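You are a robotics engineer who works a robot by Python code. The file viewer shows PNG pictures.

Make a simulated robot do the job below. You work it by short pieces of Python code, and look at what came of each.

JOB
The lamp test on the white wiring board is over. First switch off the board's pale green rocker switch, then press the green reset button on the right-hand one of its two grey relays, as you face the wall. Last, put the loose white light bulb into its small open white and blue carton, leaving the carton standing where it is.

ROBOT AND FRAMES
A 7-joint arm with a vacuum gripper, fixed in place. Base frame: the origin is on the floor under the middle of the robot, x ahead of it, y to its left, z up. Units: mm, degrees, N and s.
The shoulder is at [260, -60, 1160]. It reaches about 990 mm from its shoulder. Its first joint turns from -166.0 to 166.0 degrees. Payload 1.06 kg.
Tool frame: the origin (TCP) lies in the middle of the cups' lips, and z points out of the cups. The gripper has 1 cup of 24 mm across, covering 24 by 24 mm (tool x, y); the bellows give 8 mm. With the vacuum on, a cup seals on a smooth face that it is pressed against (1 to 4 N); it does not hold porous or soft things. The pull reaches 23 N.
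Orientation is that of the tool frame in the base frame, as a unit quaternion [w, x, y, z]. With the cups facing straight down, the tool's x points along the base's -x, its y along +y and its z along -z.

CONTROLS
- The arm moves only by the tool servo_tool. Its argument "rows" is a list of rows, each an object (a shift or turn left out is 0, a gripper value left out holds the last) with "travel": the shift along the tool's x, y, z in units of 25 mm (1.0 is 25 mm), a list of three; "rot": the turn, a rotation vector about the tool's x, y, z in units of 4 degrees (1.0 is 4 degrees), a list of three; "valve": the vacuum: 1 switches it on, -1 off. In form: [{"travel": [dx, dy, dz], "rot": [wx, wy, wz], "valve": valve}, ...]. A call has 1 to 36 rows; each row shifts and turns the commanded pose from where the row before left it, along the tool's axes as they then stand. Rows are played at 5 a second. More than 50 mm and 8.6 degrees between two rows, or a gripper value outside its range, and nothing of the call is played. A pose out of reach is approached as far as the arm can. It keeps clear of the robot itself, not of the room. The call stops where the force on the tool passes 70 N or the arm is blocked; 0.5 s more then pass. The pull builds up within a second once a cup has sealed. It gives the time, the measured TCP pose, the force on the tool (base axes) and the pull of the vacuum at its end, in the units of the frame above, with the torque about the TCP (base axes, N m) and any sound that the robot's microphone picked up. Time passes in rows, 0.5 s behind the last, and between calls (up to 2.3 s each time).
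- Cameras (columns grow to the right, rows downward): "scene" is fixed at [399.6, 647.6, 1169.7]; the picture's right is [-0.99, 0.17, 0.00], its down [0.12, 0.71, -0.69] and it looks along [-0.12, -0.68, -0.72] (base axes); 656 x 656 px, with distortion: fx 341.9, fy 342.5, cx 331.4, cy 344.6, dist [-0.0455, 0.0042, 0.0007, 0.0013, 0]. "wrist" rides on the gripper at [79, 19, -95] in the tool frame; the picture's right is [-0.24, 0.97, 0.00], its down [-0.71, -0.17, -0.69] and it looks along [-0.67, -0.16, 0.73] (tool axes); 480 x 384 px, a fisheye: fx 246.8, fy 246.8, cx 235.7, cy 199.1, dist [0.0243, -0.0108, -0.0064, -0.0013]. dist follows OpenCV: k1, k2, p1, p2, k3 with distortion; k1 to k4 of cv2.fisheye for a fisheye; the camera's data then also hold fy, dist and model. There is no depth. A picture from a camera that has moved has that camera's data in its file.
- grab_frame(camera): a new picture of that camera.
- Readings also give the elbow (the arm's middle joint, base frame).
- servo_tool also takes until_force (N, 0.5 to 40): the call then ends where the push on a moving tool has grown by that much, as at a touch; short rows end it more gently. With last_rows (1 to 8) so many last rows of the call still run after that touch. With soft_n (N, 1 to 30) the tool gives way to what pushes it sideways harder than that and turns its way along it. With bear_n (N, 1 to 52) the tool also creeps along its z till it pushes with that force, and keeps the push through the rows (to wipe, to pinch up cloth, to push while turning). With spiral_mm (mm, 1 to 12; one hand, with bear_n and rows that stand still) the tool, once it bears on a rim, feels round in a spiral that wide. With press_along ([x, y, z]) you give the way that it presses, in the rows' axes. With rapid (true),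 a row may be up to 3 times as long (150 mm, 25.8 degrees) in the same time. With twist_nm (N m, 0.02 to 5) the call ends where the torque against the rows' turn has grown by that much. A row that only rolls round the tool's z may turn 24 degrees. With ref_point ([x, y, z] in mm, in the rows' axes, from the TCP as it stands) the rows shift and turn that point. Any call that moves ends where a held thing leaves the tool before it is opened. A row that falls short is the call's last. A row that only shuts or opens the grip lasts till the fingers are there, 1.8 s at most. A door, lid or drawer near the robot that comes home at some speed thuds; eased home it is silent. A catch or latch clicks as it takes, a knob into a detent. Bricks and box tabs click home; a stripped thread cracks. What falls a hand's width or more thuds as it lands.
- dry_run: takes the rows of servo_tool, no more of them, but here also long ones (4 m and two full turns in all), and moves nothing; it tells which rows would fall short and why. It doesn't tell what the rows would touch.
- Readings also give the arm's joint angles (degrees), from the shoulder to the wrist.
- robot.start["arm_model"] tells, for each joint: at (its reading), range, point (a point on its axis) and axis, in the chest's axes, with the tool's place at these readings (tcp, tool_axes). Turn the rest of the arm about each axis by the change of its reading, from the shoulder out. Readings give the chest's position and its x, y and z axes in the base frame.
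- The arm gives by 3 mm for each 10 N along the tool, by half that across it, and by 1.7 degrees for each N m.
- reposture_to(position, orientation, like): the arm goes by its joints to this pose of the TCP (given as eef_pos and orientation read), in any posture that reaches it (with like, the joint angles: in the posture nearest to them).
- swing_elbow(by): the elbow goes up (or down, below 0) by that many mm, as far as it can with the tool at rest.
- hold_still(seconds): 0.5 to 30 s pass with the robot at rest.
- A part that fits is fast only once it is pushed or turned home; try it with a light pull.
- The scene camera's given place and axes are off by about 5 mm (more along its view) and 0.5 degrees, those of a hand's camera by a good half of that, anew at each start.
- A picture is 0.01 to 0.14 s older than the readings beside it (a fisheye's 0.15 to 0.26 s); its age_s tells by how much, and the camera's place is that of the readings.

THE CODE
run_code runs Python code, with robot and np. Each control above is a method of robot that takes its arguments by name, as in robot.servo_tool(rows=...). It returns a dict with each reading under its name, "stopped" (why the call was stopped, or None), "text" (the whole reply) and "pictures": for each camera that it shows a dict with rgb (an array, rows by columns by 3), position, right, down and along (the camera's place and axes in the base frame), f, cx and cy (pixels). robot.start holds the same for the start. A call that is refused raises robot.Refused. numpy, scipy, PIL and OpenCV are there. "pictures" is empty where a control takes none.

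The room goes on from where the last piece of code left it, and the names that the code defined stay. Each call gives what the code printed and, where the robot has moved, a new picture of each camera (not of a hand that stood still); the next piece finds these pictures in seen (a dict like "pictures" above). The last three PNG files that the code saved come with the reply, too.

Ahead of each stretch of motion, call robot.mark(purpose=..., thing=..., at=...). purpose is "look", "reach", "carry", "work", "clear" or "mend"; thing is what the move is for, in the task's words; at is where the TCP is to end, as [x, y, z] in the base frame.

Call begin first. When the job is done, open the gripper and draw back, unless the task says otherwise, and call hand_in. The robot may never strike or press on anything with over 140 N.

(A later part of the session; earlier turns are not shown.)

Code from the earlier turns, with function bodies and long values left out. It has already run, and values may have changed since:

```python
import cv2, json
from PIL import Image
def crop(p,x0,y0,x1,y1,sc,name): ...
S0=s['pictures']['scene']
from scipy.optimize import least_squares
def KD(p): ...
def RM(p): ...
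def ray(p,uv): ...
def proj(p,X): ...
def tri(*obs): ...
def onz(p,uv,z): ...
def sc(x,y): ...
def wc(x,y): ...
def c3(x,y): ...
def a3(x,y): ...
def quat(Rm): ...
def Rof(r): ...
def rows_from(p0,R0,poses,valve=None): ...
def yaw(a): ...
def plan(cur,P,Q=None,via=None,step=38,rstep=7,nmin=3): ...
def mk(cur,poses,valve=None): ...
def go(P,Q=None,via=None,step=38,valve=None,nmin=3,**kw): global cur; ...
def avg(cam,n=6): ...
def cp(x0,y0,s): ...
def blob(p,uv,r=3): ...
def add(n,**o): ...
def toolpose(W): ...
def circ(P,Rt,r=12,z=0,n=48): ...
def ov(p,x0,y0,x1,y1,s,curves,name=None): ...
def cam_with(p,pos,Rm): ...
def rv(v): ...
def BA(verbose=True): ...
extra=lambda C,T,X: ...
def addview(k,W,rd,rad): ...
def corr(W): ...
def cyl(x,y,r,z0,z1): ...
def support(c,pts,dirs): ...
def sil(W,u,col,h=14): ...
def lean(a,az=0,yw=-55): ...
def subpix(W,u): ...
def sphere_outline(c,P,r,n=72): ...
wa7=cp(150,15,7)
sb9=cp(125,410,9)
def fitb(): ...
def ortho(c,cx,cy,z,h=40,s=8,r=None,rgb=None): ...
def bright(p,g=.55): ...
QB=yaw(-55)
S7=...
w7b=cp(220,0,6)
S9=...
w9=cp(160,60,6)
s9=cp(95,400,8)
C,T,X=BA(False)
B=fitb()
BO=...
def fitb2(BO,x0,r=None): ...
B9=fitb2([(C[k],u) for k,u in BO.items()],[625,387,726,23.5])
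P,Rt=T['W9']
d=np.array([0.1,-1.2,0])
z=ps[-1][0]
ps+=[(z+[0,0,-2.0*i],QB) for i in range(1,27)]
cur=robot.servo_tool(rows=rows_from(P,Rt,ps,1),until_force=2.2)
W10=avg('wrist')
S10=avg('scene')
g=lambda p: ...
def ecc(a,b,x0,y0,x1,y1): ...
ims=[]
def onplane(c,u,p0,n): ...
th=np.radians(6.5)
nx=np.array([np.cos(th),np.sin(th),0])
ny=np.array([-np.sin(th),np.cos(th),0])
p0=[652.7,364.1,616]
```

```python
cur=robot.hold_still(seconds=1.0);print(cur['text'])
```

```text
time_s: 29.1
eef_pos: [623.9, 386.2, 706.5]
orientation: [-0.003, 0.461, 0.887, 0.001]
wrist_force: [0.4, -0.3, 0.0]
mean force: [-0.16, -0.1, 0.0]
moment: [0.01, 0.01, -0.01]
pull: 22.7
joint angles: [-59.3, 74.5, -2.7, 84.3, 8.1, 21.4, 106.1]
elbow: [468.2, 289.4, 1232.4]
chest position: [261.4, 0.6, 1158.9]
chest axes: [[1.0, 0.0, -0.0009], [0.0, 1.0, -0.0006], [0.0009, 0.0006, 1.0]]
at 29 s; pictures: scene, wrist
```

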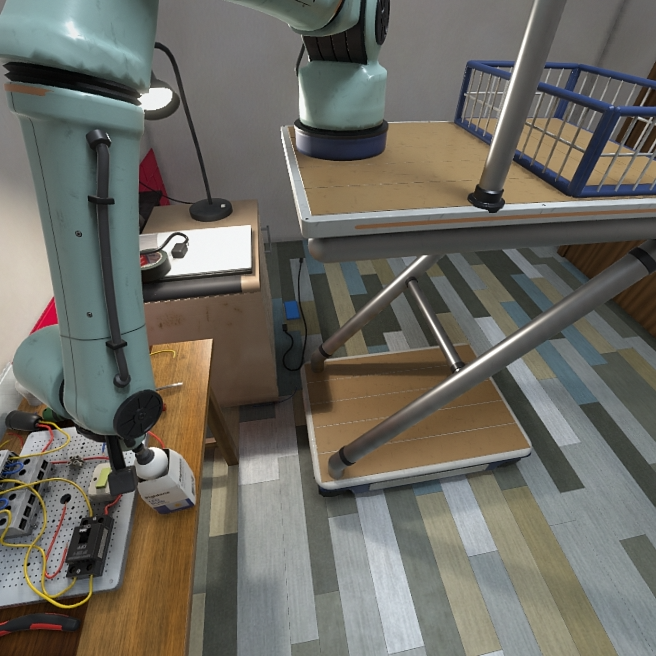

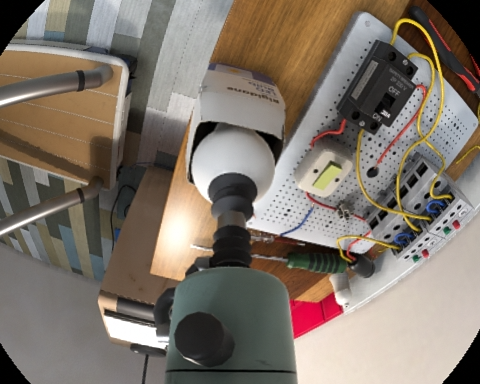

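```python
robot.mark(purpose='clear',thing='loose white light bulb',at=[624,386,830])
cur=robot.servo_tool(rows=[{'valve':-1}]);print(cur['text'])
if cur['pull']>1:
    cur=robot.hold_still(seconds=0.5);print(cur['pull'])
if cur['pull']<=1:
    go([624,386,830],None,step=30,valve=-1)
    W11=avg('wrist');S11=avg('scene')
    crop(W11,170,10,450,230,5,'a.png');crop(S11,0,380,230,640,4,'b.png')
```

```text
time_s: 29.6
eef_pos: [623.6, 386.1, 706.3]
orientation: [-0.004, 0.461, 0.887, 0.0]
wrist_force: [0.3, 0.3, 0.9]
mean force: [0.07, -0.13, -0.05]
moment: [-0.02, 0.0, -0.03]
pull: 0.1
joint angles: [-59.3, 74.4, -2.7, 84.4, 8.1, 21.4, 106.1]
elbow: [468.2, 289.4, 1232.4]
joints allow a turn about the tool's z of: [100.0, -340.0]
chest position: [261.6, 1.0, 1158.8]
chest axes: [[1.0, 0.0, -0.0011], [0.0, 1.0, -0.0009], [0.0011, 0.0009, 1.0]]
time_s: 31.3
eef_pos: [623.5, 386.7, 829.6]
orientation: [-0.004, 0.461, 0.887, 0.0]
wrist_force: [-0.3, 0.0, 0.7]
moment: [0.0, 0.05, -0.06]
pull: 0.0
joint angles: [-60.8, 59.6, -4.7, 93.1, 9.5, 27.8, 105.0]
elbow: [445.5, 268.1, 1334.7]
joints allow a turn about the tool's z of: [100.0, -340.0]
chest position: [261.6, 0.9, 1158.8]
chest axes: [[1.0, 0.0, -0.001], [0.0, 1.0, -0.0008], [0.001, 0.0008, 1.0]]
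taken
taken
at 31 s; pictures: scene, wrist, a.png, b.png
```

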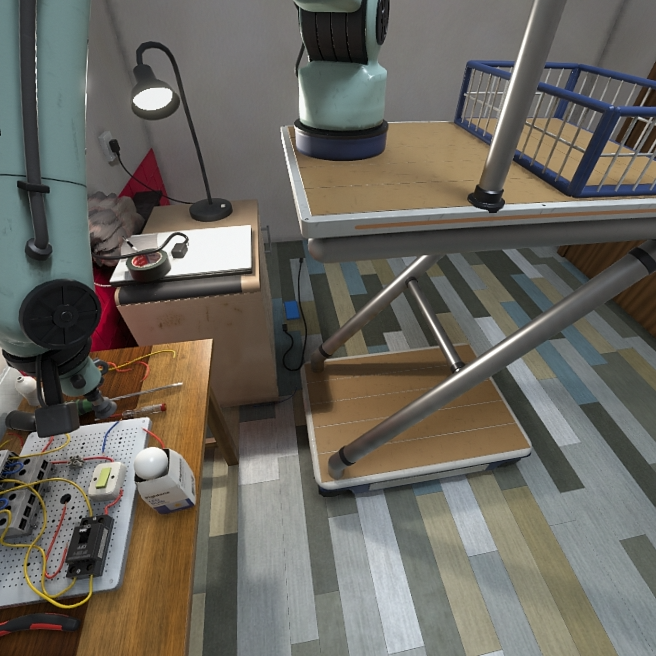

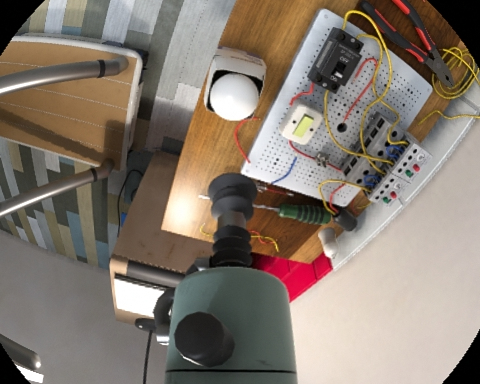

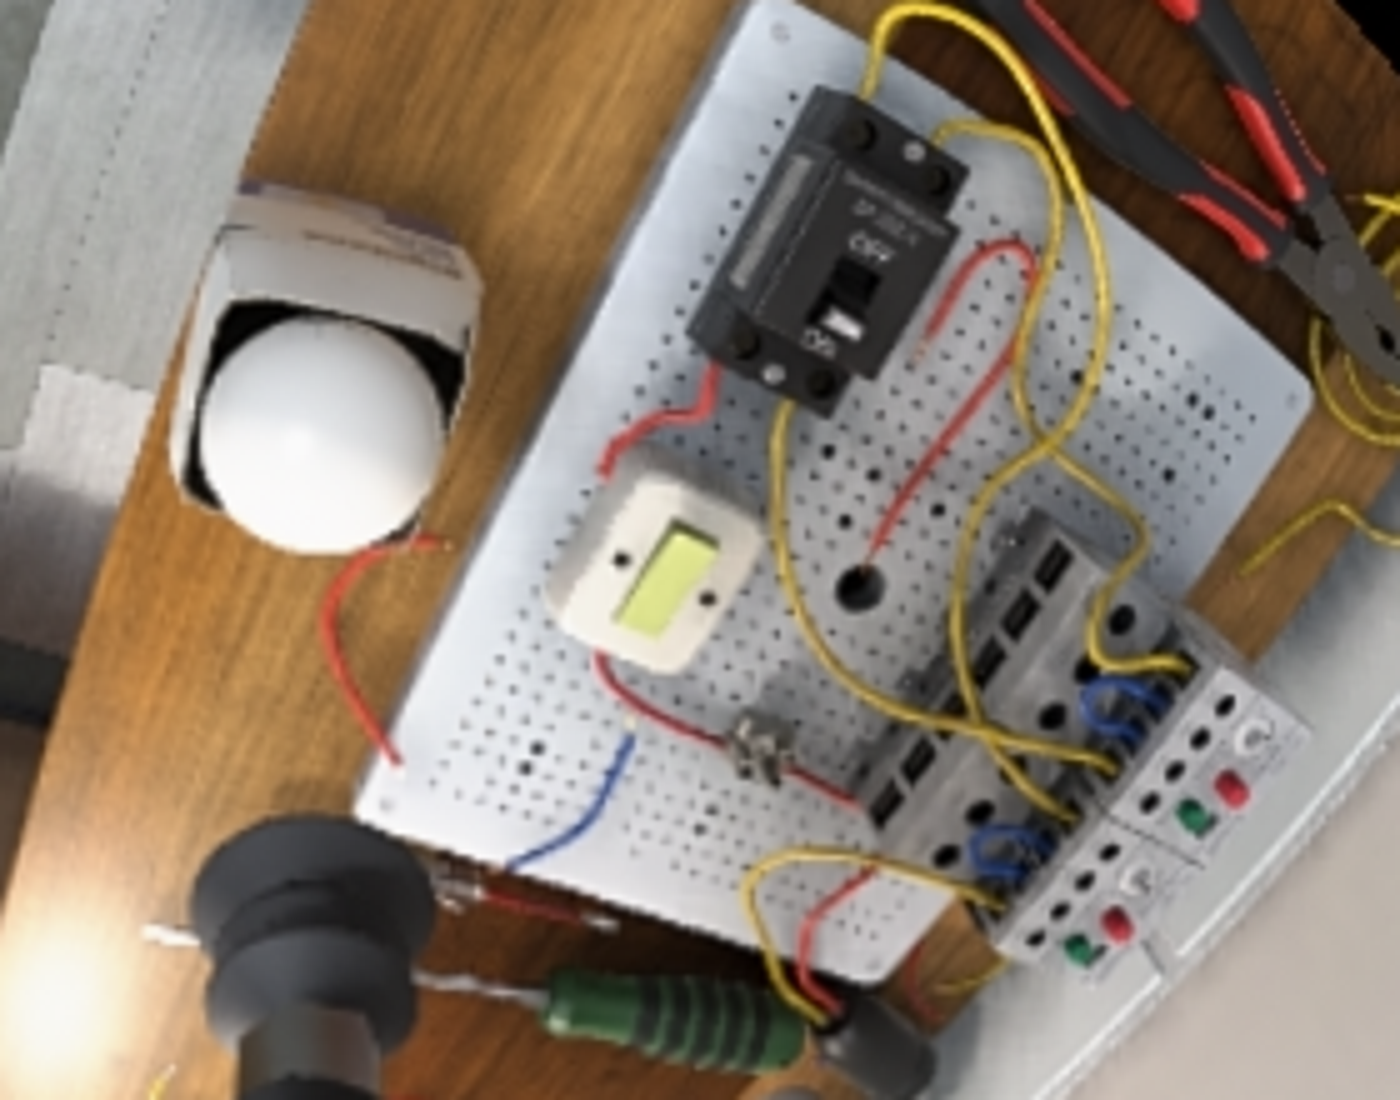

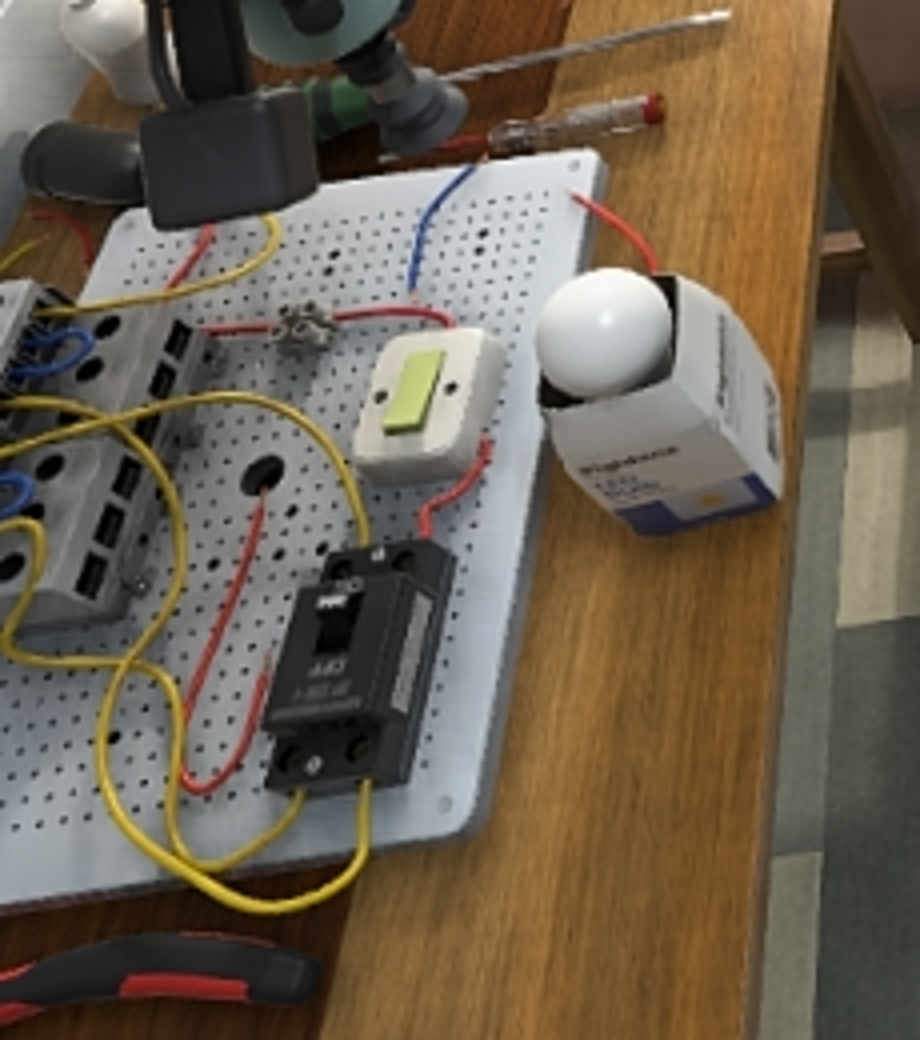

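```python
w11=cp(170,10,5)
Bf=fitb2([(corr(W11),[w11(*u) for u in[(200,430),(215,490),(260,538),(322,554),(385,535),(430,485),(444,430),(410,352),(232,355)]]),
          (C['S'],[sc(*u) for u in[(537,335),(555,288),(605,267),(655,288),(672,330),(560,382)]])],[624,386,686,23.3])
print('carton',ecc(S0,S11,150,490,200,520),ecc(S9,S11,169,442,192,470))
crop(S11,120,425,210,525,9,'a.png')
```

```text
bulb [624.1 384.6 685.8  23.7] 0.5319219144390003
carton (0.993, array([-0.17, -0.03], dtype=float32)) (0.998, array([-0.01,  0.01], dtype=float32))
at 31 s; pictures: a.png
```

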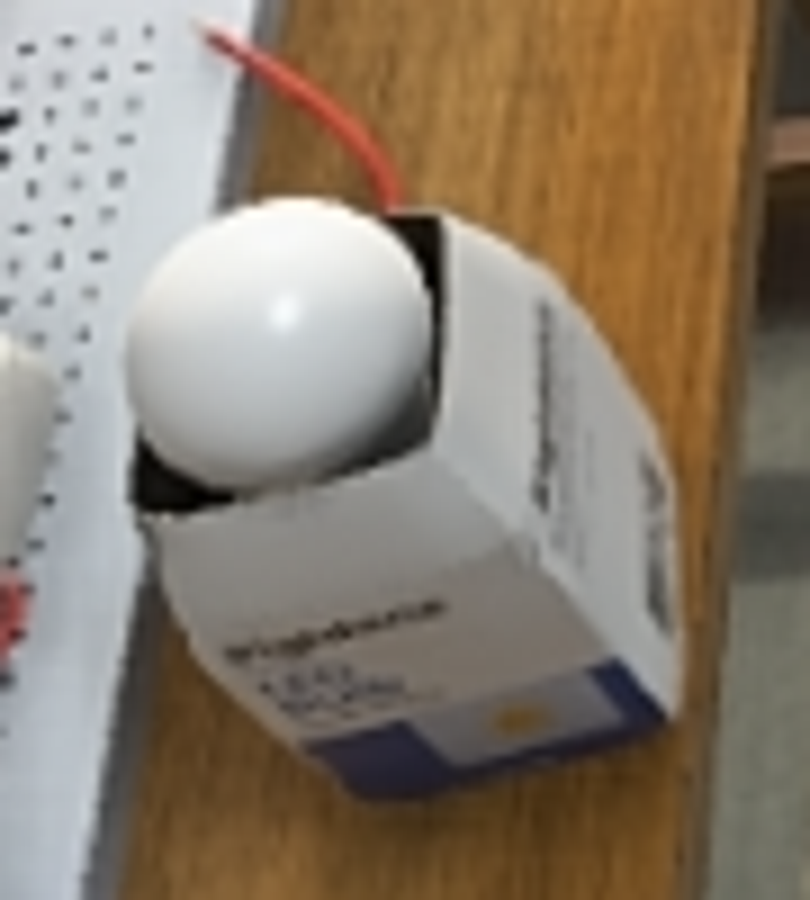

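Request:
hand_in()

```text
Handed in.
```

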